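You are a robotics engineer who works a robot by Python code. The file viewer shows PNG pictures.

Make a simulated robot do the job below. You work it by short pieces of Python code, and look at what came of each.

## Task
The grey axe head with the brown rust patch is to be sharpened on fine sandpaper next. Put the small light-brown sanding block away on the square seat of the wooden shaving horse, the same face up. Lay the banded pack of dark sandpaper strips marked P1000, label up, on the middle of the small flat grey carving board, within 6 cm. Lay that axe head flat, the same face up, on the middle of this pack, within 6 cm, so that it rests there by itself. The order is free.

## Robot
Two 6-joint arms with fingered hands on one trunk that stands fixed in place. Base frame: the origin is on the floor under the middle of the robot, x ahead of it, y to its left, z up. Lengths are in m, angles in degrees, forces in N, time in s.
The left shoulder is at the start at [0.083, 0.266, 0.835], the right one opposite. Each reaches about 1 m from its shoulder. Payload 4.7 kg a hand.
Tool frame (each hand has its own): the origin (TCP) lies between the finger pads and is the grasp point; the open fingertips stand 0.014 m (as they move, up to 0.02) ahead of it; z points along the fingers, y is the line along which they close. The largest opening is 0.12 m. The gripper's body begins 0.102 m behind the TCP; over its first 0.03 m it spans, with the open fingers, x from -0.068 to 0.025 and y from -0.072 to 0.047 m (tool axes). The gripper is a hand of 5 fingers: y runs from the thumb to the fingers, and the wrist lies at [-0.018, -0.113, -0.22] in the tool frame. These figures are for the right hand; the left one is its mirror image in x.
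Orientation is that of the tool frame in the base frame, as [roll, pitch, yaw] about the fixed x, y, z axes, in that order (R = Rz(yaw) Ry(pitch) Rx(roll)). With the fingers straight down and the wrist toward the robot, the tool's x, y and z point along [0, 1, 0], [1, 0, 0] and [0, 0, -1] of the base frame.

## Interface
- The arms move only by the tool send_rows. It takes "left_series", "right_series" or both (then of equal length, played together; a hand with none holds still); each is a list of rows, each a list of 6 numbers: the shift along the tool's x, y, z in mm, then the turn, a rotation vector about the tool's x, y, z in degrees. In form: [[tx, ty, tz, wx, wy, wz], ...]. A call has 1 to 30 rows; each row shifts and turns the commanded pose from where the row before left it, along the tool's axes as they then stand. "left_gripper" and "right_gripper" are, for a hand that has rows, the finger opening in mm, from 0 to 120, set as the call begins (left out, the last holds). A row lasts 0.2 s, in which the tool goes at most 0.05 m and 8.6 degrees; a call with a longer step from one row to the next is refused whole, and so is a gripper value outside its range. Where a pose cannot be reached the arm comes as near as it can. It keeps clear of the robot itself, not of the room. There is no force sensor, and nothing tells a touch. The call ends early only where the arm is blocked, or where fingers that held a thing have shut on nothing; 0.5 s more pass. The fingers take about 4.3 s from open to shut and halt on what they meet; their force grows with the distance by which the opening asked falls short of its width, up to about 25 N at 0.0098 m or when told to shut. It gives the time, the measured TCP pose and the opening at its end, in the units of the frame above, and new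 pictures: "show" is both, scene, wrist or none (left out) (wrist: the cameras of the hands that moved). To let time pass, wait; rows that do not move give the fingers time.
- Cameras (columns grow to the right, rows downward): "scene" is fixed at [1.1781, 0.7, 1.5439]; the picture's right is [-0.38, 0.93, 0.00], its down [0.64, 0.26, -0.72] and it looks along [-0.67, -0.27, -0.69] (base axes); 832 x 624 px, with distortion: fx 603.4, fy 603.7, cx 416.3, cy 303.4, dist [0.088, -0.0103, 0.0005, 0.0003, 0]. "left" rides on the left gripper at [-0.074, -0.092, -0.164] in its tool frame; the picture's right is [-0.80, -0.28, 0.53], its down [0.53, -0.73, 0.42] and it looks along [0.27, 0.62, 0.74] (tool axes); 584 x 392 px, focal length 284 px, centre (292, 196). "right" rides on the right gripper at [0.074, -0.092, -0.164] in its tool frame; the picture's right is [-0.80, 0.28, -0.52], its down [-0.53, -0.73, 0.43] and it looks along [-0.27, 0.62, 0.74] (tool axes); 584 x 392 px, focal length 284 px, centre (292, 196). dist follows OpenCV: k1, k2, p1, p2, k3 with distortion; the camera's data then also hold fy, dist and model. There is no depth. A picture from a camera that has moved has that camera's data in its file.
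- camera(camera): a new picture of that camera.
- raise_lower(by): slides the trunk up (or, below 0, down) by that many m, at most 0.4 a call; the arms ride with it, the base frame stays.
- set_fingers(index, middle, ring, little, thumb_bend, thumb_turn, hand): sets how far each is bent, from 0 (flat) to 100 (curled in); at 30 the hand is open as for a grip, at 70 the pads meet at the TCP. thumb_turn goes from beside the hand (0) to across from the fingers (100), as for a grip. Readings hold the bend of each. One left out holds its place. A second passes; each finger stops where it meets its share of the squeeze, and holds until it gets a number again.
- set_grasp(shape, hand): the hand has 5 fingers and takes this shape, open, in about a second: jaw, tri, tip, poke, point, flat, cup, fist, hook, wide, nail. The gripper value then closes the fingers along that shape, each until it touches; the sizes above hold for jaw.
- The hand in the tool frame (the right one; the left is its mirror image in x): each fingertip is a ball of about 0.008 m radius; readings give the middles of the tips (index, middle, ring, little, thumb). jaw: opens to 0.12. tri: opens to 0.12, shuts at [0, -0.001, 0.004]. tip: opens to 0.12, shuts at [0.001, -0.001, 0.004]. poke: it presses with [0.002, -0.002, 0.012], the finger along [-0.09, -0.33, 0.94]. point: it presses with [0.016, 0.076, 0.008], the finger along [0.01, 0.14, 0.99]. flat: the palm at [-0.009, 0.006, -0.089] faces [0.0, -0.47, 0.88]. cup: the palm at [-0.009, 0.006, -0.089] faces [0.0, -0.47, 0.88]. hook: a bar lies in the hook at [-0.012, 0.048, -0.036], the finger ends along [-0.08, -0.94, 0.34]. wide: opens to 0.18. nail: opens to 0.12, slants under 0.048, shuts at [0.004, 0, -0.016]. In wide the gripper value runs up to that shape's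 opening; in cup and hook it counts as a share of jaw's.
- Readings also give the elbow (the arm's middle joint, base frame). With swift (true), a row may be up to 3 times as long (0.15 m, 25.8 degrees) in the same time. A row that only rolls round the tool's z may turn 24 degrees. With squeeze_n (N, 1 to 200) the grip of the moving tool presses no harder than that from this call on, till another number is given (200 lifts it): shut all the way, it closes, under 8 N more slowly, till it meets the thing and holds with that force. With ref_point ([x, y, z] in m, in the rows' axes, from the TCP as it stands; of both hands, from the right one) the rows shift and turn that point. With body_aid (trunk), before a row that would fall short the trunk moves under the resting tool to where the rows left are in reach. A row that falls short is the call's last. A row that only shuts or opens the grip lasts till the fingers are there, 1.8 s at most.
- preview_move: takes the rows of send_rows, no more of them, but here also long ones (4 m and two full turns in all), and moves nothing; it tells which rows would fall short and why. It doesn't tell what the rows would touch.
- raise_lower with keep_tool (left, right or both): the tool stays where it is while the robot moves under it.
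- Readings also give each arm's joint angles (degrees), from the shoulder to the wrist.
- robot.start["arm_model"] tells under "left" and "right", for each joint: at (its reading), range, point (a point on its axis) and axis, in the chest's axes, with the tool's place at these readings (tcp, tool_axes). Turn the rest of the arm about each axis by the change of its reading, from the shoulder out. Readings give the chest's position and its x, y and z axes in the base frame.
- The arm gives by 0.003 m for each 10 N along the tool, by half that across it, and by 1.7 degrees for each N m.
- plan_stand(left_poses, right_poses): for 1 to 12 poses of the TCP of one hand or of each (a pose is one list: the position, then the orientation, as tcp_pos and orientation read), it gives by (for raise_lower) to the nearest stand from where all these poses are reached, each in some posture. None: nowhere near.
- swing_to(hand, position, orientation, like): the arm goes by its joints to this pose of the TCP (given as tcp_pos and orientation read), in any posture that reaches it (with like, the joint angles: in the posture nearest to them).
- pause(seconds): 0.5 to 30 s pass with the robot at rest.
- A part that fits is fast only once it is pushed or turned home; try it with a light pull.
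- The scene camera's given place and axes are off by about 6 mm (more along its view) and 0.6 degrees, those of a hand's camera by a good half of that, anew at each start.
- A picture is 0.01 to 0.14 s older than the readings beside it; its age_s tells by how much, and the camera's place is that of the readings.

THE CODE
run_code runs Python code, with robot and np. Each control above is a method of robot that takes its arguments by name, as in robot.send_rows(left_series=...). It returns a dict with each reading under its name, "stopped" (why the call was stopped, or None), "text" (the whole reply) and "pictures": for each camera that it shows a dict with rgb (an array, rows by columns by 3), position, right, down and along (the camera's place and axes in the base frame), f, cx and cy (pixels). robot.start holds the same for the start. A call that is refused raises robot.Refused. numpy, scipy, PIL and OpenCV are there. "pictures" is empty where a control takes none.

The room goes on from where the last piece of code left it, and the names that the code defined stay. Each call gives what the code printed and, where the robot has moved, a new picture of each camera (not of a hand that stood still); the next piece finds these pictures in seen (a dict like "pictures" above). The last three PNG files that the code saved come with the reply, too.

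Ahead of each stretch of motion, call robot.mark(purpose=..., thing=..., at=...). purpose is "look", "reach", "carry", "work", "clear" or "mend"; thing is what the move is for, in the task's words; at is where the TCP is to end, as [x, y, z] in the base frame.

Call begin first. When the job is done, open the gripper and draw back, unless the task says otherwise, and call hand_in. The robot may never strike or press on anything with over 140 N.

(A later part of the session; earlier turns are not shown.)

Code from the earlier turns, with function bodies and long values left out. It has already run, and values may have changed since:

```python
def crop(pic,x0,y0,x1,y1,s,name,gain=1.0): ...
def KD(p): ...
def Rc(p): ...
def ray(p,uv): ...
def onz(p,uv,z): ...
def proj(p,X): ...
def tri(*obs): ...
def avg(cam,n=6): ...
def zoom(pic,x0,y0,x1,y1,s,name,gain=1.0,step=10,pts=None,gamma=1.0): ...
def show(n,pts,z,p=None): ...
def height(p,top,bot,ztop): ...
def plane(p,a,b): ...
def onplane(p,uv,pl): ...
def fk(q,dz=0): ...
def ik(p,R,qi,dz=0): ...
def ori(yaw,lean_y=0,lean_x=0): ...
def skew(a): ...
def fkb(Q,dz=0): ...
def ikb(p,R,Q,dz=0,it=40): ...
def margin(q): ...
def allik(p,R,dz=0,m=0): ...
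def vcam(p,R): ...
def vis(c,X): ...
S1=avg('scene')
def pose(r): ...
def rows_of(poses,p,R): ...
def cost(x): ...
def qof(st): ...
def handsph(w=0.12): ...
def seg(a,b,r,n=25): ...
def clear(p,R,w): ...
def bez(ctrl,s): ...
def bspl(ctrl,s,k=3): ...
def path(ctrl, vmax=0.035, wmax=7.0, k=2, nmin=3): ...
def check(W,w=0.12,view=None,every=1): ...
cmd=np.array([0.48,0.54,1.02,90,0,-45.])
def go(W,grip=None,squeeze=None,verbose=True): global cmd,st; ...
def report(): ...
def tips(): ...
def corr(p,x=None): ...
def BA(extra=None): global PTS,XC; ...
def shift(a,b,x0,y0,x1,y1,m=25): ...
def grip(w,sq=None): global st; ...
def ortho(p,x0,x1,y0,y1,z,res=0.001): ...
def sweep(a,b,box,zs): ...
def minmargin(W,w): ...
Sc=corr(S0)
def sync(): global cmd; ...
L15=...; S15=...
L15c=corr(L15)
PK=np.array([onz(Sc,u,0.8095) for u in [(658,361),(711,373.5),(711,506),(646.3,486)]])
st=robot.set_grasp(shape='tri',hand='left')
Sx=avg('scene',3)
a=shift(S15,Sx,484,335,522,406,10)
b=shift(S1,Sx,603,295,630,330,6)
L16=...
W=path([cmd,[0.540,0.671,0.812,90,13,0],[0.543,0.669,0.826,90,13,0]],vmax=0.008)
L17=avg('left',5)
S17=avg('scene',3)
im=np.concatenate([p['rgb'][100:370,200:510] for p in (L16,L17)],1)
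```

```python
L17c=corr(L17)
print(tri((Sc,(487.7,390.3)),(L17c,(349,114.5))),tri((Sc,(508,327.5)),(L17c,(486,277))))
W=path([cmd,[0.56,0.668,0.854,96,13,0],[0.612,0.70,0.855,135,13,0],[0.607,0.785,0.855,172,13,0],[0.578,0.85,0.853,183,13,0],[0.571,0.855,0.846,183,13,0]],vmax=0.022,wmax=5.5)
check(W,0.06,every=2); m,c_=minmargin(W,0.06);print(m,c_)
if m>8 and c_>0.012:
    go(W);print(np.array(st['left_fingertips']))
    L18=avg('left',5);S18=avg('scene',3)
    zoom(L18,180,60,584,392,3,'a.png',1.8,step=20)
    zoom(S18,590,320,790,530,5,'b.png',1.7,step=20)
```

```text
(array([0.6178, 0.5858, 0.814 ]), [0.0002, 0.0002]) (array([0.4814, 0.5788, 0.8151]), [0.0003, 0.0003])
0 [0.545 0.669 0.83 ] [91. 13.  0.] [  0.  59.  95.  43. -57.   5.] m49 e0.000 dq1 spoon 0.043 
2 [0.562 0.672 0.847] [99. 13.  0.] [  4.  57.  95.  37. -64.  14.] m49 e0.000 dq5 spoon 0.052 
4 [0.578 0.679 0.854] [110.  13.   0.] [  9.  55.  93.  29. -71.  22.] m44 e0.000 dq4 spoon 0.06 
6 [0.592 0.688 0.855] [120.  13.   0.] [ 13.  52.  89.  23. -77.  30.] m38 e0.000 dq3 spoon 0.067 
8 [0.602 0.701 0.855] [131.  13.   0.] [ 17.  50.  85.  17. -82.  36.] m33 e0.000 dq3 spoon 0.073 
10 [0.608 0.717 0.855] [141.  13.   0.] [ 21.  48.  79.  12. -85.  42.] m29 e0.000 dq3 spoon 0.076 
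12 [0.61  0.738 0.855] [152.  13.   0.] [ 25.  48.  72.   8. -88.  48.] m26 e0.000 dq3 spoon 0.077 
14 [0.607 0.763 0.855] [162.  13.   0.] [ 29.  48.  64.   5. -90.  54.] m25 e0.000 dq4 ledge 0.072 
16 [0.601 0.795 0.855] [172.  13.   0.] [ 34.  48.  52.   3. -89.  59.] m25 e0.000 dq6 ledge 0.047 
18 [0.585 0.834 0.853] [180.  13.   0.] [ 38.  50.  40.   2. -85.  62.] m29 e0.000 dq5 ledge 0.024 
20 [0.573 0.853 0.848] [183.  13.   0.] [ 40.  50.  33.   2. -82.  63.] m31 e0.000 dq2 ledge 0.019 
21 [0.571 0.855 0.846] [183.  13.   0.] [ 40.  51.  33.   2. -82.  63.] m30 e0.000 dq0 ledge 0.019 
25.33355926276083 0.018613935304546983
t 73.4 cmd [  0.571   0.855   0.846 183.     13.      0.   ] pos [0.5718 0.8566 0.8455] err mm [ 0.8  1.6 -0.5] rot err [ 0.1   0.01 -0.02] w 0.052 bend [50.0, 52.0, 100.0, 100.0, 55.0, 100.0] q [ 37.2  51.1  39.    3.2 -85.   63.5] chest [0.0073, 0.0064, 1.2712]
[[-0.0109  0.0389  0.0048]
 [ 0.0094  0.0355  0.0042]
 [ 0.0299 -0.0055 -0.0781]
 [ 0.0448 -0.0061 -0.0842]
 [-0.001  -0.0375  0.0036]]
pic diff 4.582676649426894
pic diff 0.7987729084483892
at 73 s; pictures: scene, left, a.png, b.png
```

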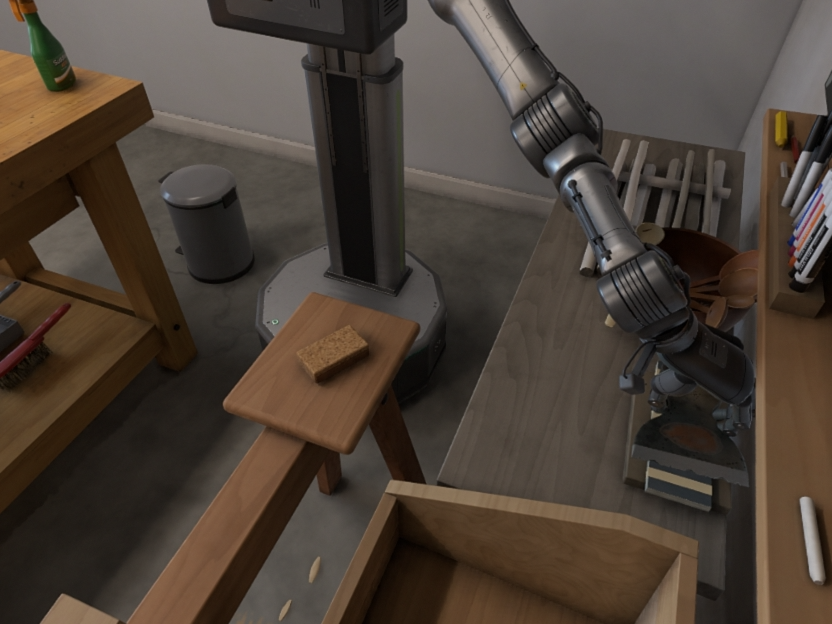

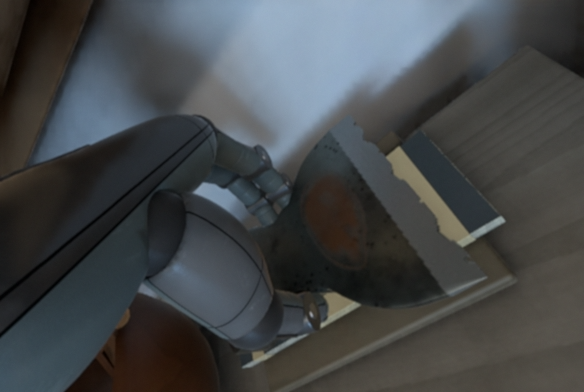

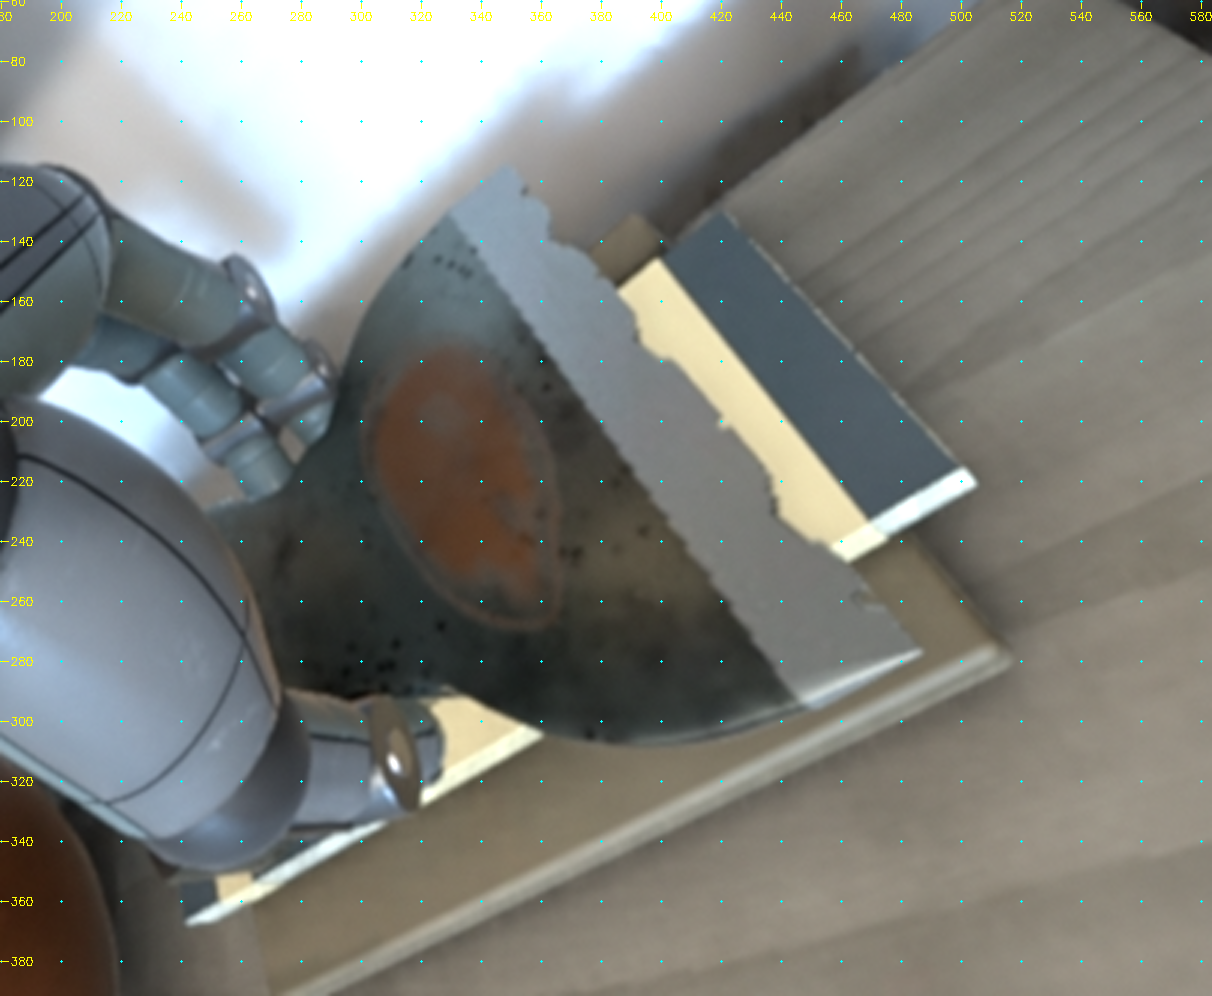

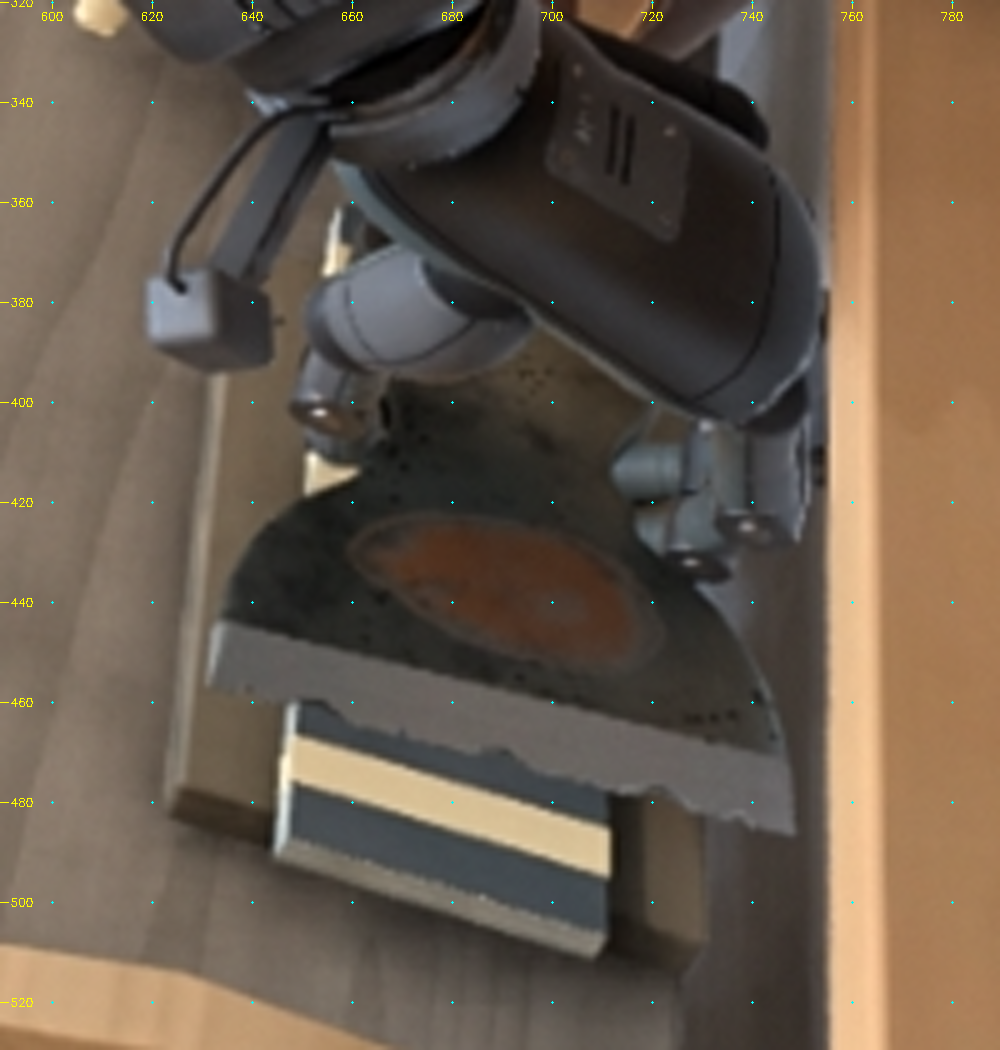

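```python
L18c=corr(L18)
print(tri((Sc,(748.7,486.5)),(L18c,(349,114.5))),tri((Sc,(631,456.3)),(L18c,(487,277))))
W=path([cmd,[0.570,0.8545,0.838,180.5,17,0],[0.570,0.8545,0.8283,180,17.3,0]],vmax=0.006,wmax=2.2)
check(W,0.06)
go(W);print(tips())
L19=avg('left',5);S19=avg('scene',3)
zoom(L19,180,60,584,392,3,'a.png',1.8,step=20)
zoom(S19,590,320,790,530,5,'b.png',1.7,step=20)
```

```text
(array([0.6532, 0.9325, 0.835 ]), [0.0003, 0.0003]) (array([0.6677, 0.7948, 0.8371]), [0.0008, 0.0008])
0 [0.571 0.855 0.845] [183.  13.   0.] [ 40.  50.  32.   2. -81.  62.] m30 e0.000 dq6 ledge 0.019 
1 [0.571 0.855 0.843] [182.  14.   0.] [ 41.  50.  31.   1. -81.  61.] m28 e0.000 dq1 ledge 0.02 
2 [0.57  0.855 0.839] [181.  16.   0.] [ 42.  50.  28.  -1. -79.  60.] m25 e0.000 dq3 ledge 0.023 
3 [0.57  0.855 0.834] [181.  17.   0.] [ 43.  49.  25.  -2. -78.  59.] m22 e0.000 dq3 ledge 0.027 
4 [0.57  0.855 0.831] [180.  17.   0.] [ 44.  49.  23.  -3. -76.  59.] m21 e0.000 dq1 ledge 0.03 
5 [0.57  0.855 0.829] [180.  17.   0.] [ 45.  49.  22.  -3. -76.  59.] m20 e0.000 dq0 ledge 0.032 
6 [0.57  0.854 0.828] [180.  17.   0.] [ 45.  49.  22.  -3. -76.  59.] m19 e0.000 dq0 ledge 0.032 
t 75.1 cmd [  0.57     0.8545   0.8283 180.      17.3      0.    ] pos [0.5726 0.8542 0.8316] err mm [ 2.6 -0.3  3.3] rot err [ 0.   0.1 -0.1] w 0.0525 bend [50.0, 53.0, 100.0, 100.0, 55.0, 100.0] q [ 40.9  49.3  30.4  -1.  -80.8  58.9] chest [0.0067, 0.006, 1.2712]
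[[0.5816 0.8931 0.8238]
 [0.5631 0.8887 0.8307]
 [0.5674 0.8487 0.9151]
 [0.555  0.8481 0.9253]
 [0.5724 0.8167 0.8279]]
pic diff 2.090996586990961
pic diff 0.7989520412146615
at 75 s; pictures: scene, left, a.png, b.png
```

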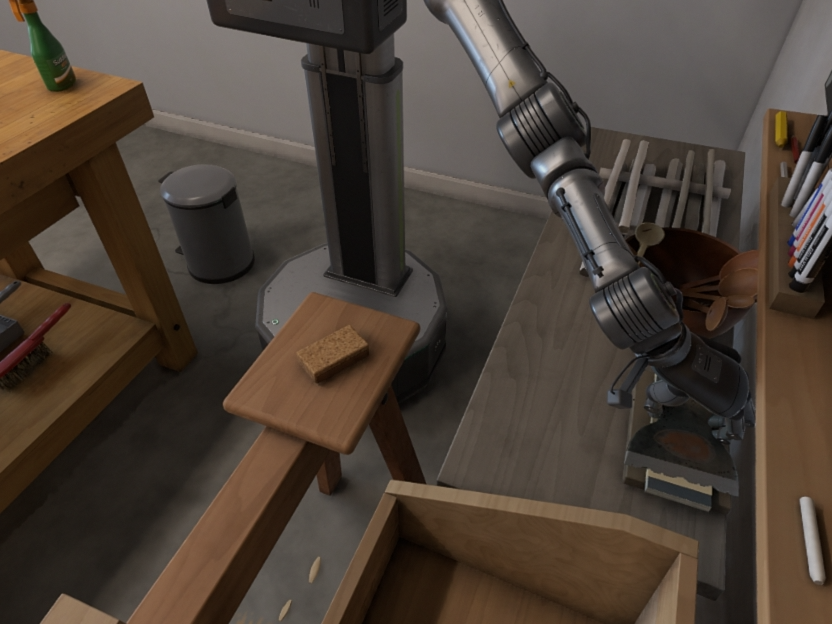

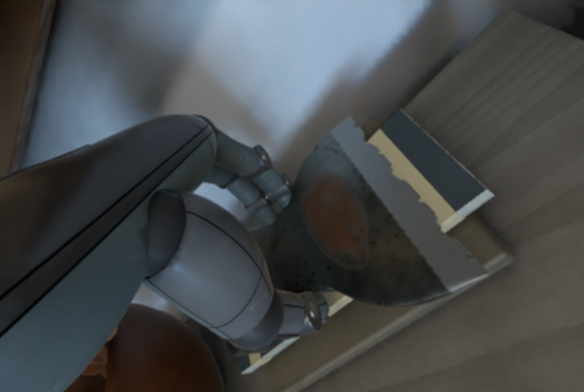

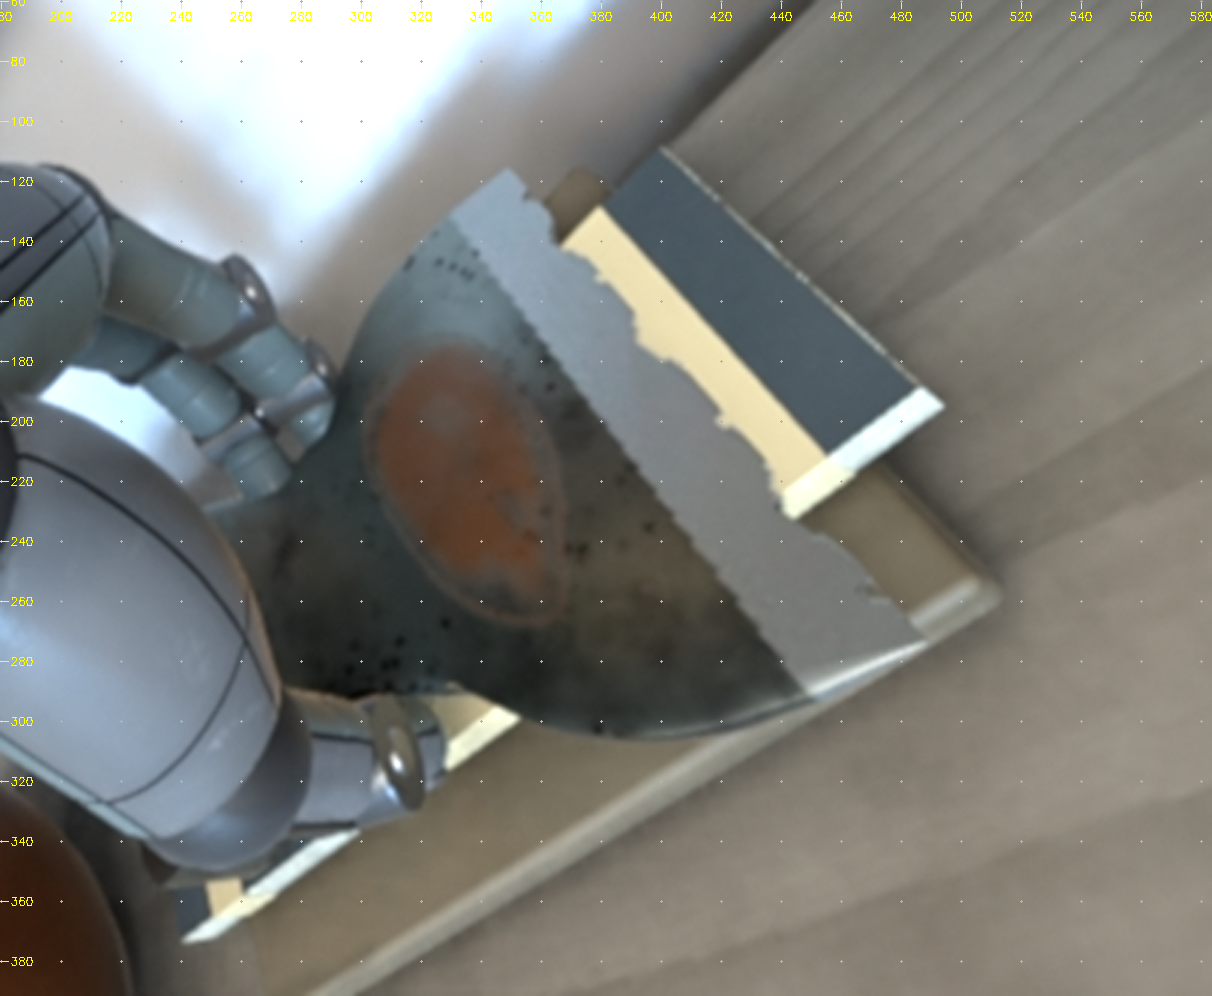

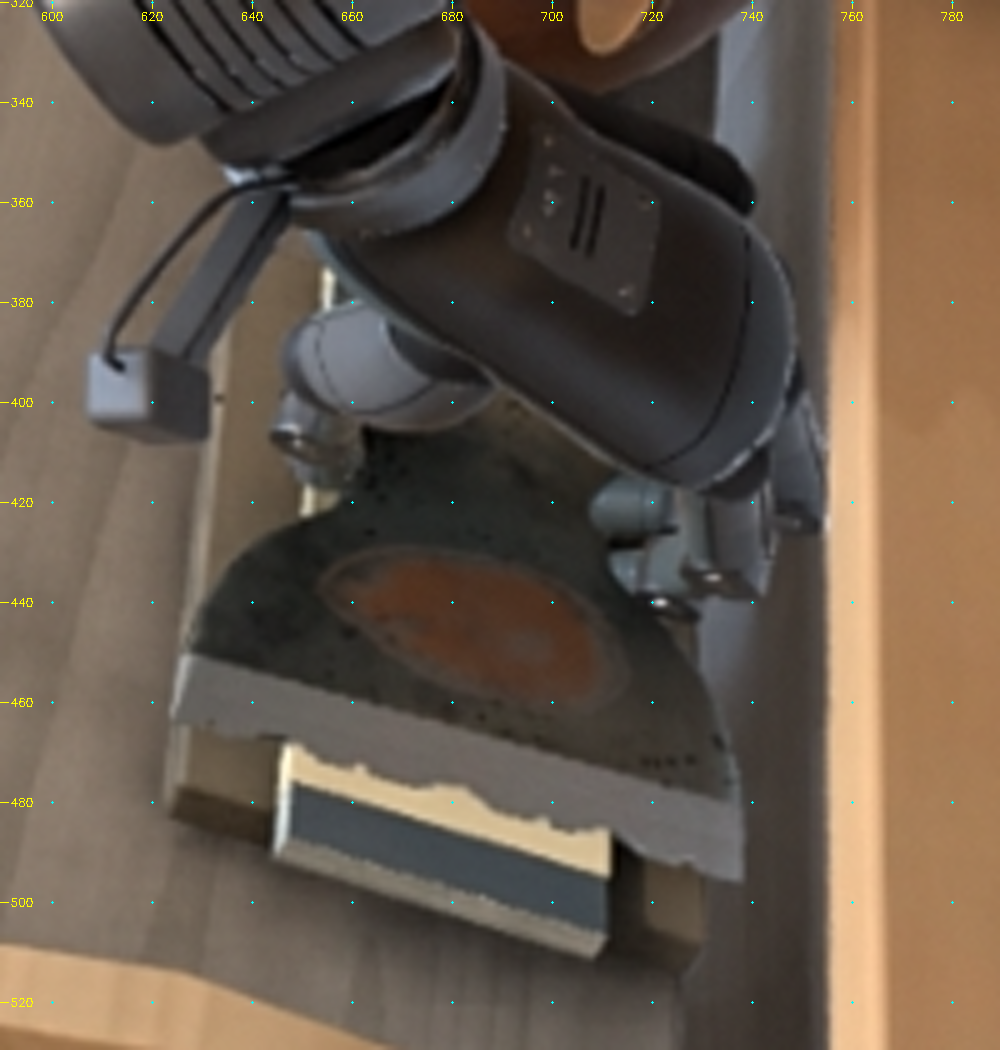

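```python
L19c=corr(L19)
print(tri((Sc,(738.3,496)),(L19c,(349.5,115))),tri((Sc,(623.5,463)),(L19c,(488.5,274))))
robot.mark(purpose="clear",thing="grey axe head with the brown rust patch",at=[0.62,0.58,0.92])
grip(108)
L20=avg('left',5);S20=avg('scene',3)
zoom(S20,590,320,790,530,5,'b.png',1.7,step=20)
W=path([cmd,[0.571,0.851,0.862,180,10,-14],[0.60,0.80,0.878,178,5,-16],[0.63,0.70,0.895,172,2,-16],[0.62,0.58,0.92,160,0,-16]],vmax=0.035,wmax=6)
check(W,0.108)
ft=np.array(st['left_fingertips'])
for c in W[:9]: print((ft[[0,1,4]]@ori(*c[3:]).T+c[:3]).round(3).tolist())
```

```text
(array([0.6539, 0.929 , 0.8103]), [0.0006, 0.0006]) (array([0.6617, 0.7903, 0.8089]), [0.0004, 0.0004])
None
t 77.8 cmd [  0.57     0.8545   0.8283 180.      17.3      0.    ] pos [0.5728 0.8547 0.8283] err mm [2.8 0.2 0. ] rot err [-0.1  -0.2  -0.17] w 0.108 bend [34.0, 34.0, 95.0, 96.0, 35.0, 98.0] q [ 41.4  49.1  28.8  -1.1 -79.6  58.9] chest [0.0063, 0.0031, 1.2718]
[[0.581  0.9179 0.8202]
 [0.5619 0.9162 0.827 ]
 [0.5649 0.8457 0.8994]
 [0.5528 0.845  0.9111]
 [0.5724 0.7905 0.8257]]
pic diff 1.1092672514211164
pic diff 0.7984088644395135
0 [0.57  0.854 0.831] [180.  17.  -1.] [ 42.  49.  27.  -2. -78.  60.] m25 e0.000 dq1 ledge 0.032 
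1 [0.571 0.853 0.838] [180.  15.  -4.] [ 37.  49.  38.  -2. -82.  62.] m33 e0.000 dq10 ledge 0.031 
2 [0.573 0.849 0.85 ] [180.  12.  -9.] [ 32.  49.  49.  -4. -85.  66.] m30 e0.000 dq11 ledge 0.025 
3 [0.579 0.838 0.864] [179.   9. -13.] [ 28.  49.  58.  -6. -87.  69.] m28 e0.000 dq9 ledge 0.029 
4 [0.593 0.811 0.874] [178.   6. -15.] [ 26.  47.  65.  -8. -89.  71.] m25 e0.000 dq7 spoonh 0.051 
5 [0.605 0.781 0.881] [177.   5. -16.] [ 26.  46.  71. -10. -92.  72.] m23 e0.000 dq5 spoonh 0.061 
6 [0.615 0.75  0.886] [175.   4. -16.] [ 25.  44.  76. -11. -94.  72.] m20 e0.000 dq4 spoonh 0.079 
7 [0.621 0.718 0.892] [173.   3. -16.] [ 25.  42.  81. -12. -97.  71.] m18 e0.000 dq5 spoon 0.074 
8 [0.624 0.686 0.898] [170.   2. -16.] [ 24.  40.  86. -13. -99.  69.] m15 e0.000 dq5 spoon 0.066 
9 [0.624 0.654 0.905] [167.   1. -16.] [  23.   38.   92.  -14. -101.   68.] m13 e0.000 dq5 spoon 0.067 
10 [0.623 0.621 0.911] [164.   1. -16.] [  22.   36.   97.  -16. -103.   65.] m12 e0.000 dq5 spoon 0.079 
11 [0.621 0.598 0.916] [162.   0. -16.] [  22.   34.  101.  -17. -104.   63.] m10 e0.000 dq3 spoon 0.091 
12 [0.62  0.585 0.919] [160.   0. -16.] [  21.   33.  103.  -17. -105.   62.] m10 e0.000 dq2 spoon 0.1 
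13 [0.62 0.58 0.92] [160.   0. -16.] [  21.   33.  103.  -18. -105.   62.] m10 e0.000 dq0 spoon 0.103 
[[0.578, 0.917, 0.824], [0.559, 0.916, 0.83], [0.57, 0.79, 0.827]]
[[0.58, 0.916, 0.835], [0.561, 0.915, 0.841], [0.569, 0.789, 0.831]]
[[0.584, 0.912, 0.853], [0.564, 0.91, 0.858], [0.571, 0.786, 0.838]]
[[0.591, 0.9, 0.872], [0.571, 0.899, 0.875], [0.576, 0.776, 0.846]]
[[0.606, 0.873, 0.885], [0.586, 0.872, 0.887], [0.59, 0.75, 0.854]]
[[0.619, 0.843, 0.892], [0.599, 0.842, 0.894], [0.6, 0.72, 0.861]]
[[0.631, 0.811, 0.898], [0.611, 0.811, 0.9], [0.609, 0.69, 0.866]]
[[0.64, 0.779, 0.904], [0.619, 0.78, 0.905], [0.613, 0.658, 0.872]]
[[0.645, 0.746, 0.91], [0.624, 0.747, 0.911], [0.613, 0.626, 0.878]]
at 78 s; pictures: scene, left, b.png
```

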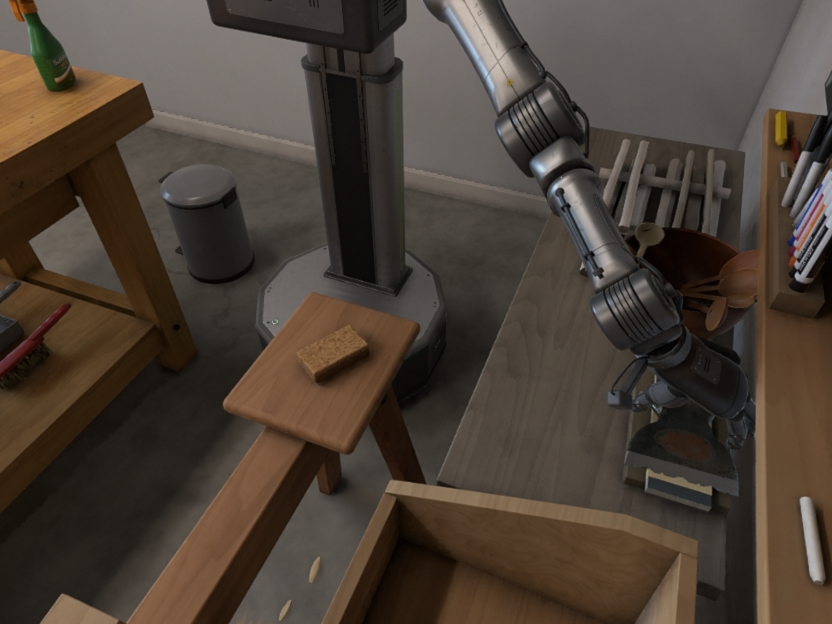

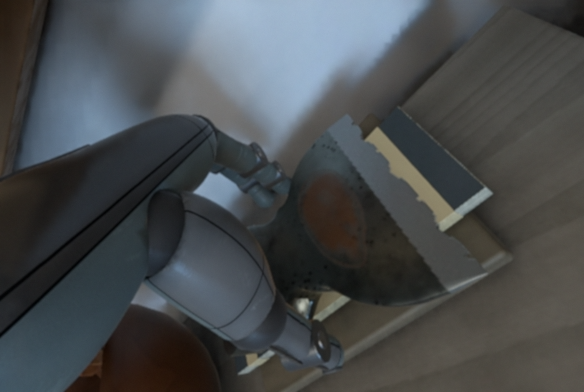

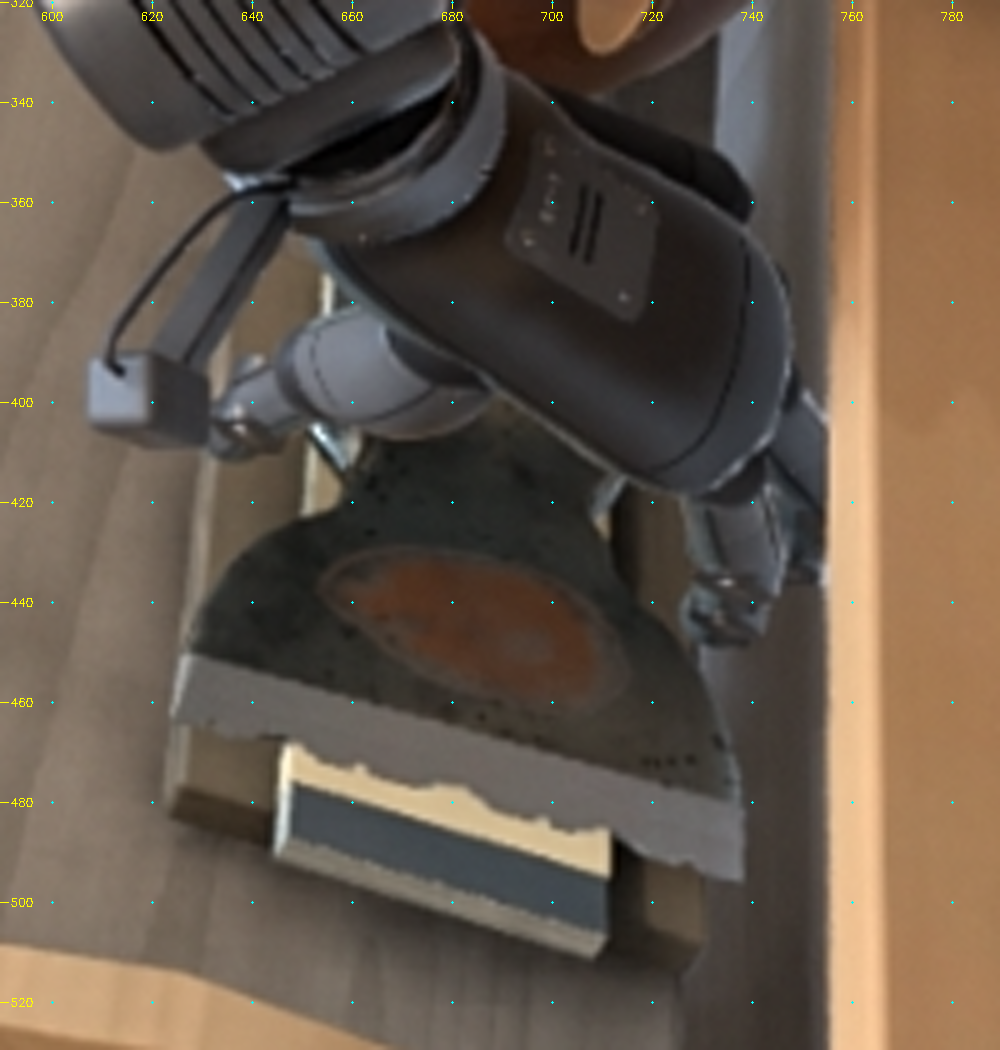

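```python
W=path([cmd,[0.571,0.851,0.862,180,10,-14],[0.60,0.80,0.878,178,5,-16],[0.63,0.70,0.895,172,2,-16],[0.62,0.58,0.92,160,0,-16]],vmax=0.035,wmax=4.5)
go(W)
SF=avg('scene',6);LF=avg('left',5);SFc=corr(SF);LFc=corr(LF)
print('axe',shift(S20,SF,625,448,735,500,8),'pack',shift(S15,SF,644,488,712,512,6),'board',shift(S1,SF,618,470,642,490,6))
im=np.concatenate([p['rgb'][100:540,570:832] for p in (S1,SF)],1)
zoom(im,0,0,524,440,3,'a.png',1.6,step=1000)
zoom(LF,150,60,450,300,4,'b.png',1.7,step=20)
zoom(SF,600,330,770,530,5,'c.png',1.7,step=20)
```

```text
t 81.9 cmd [  0.62   0.58   0.92 160.     0.   -16.  ] pos [0.6209 0.5799 0.9199] err mm [ 0.9 -0.1 -0.1] rot err [-0.32  0.01 -0.  ] w 0.108 bend [34.0, 34.0, 95.0, 96.0, 35.0, 98.0] q [  21.3   32.9  104.7  -17.5 -105.9   61.7] chest [0.006, 0.0035, 1.271]
pic diff 0.8001860669378699
pic diff 7.400057368837946
axe (0, 0, 0.99) pack (0, 0, 1.0) board (0, 0, 0.97)
at 82 s; pictures: scene, left, a.png, b.png, c.png
```

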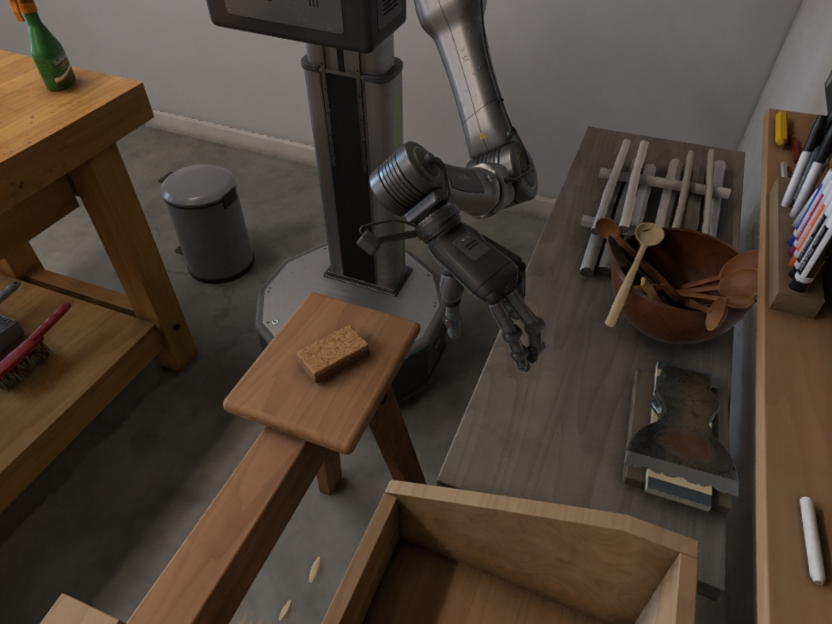

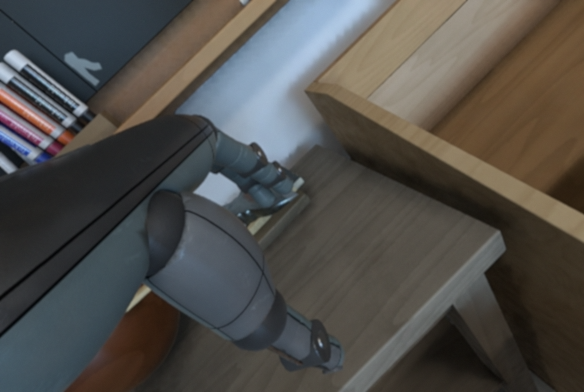

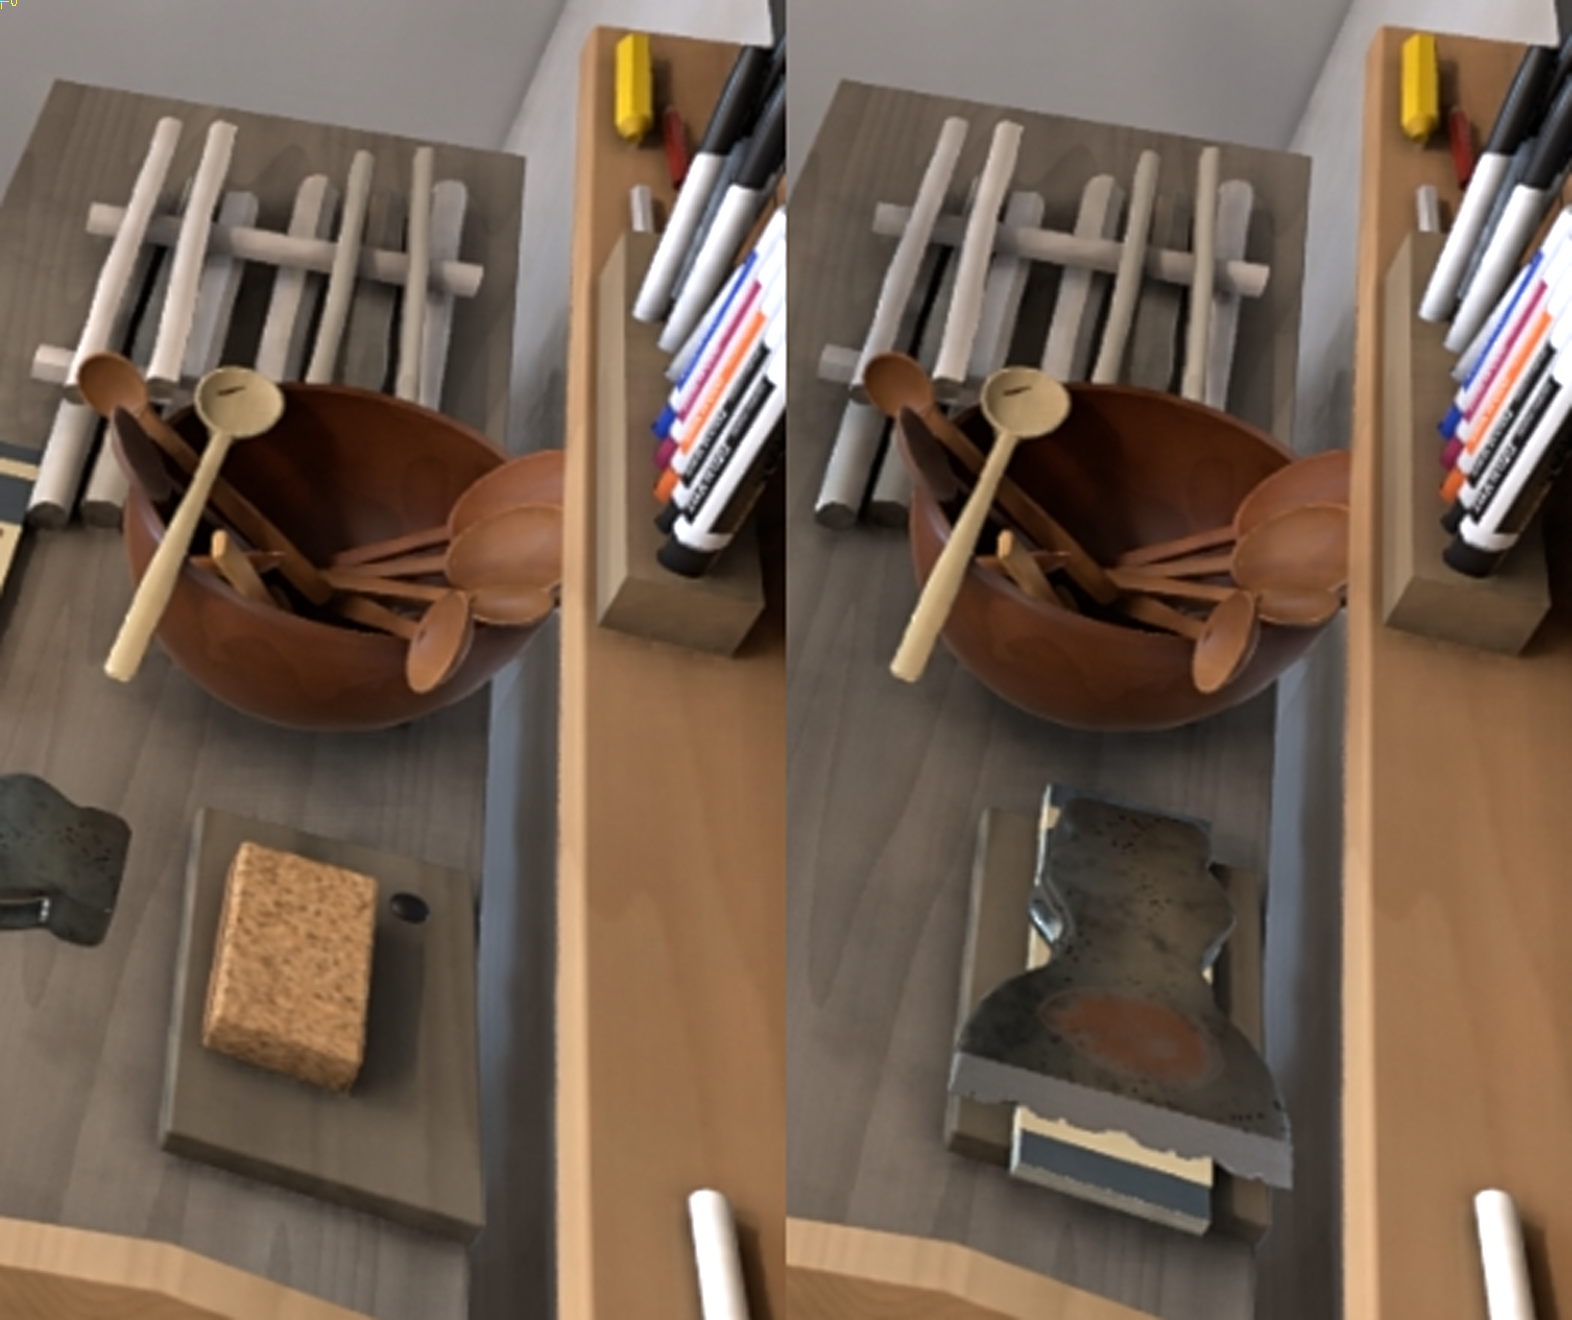

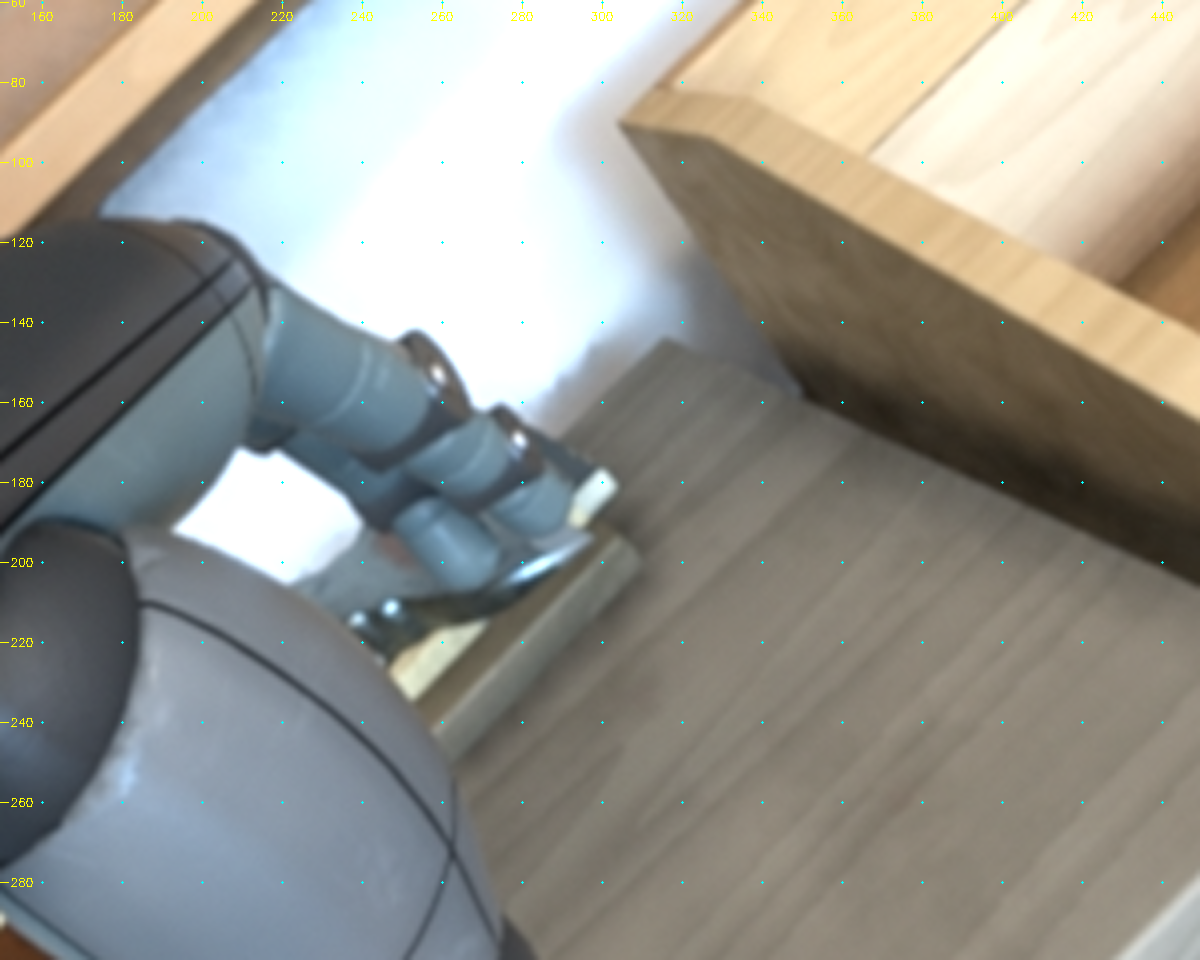

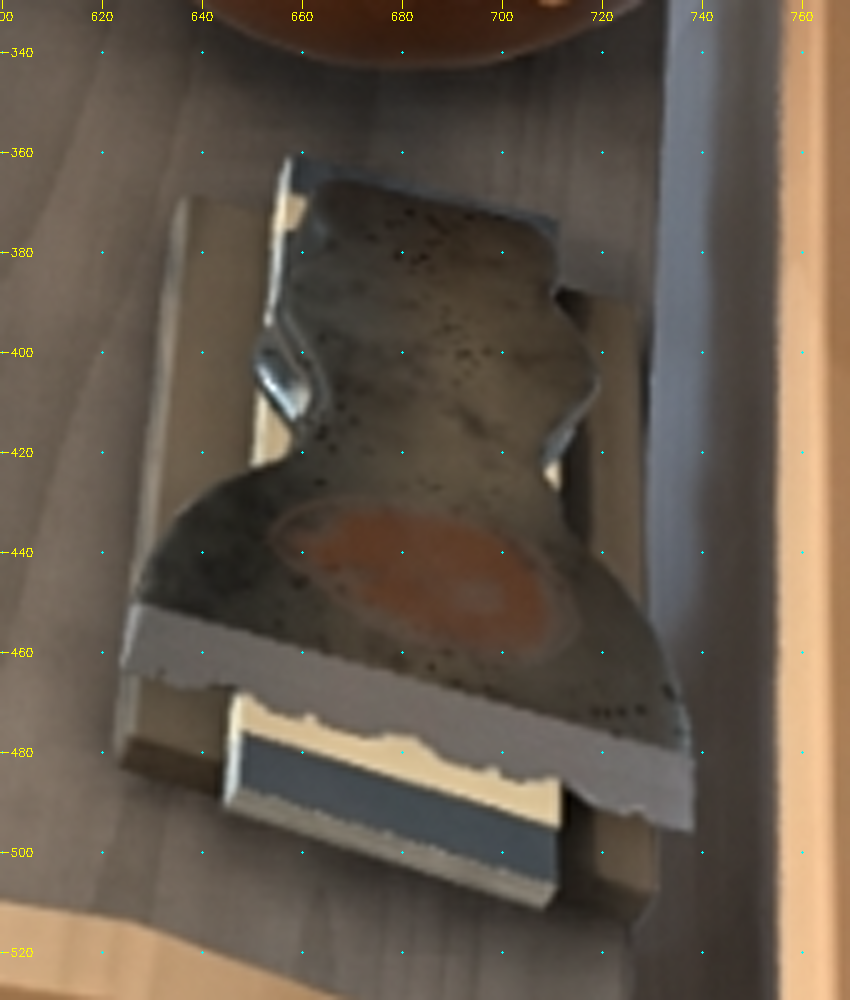

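Request:
hand_in()

```text
Handed in.
```

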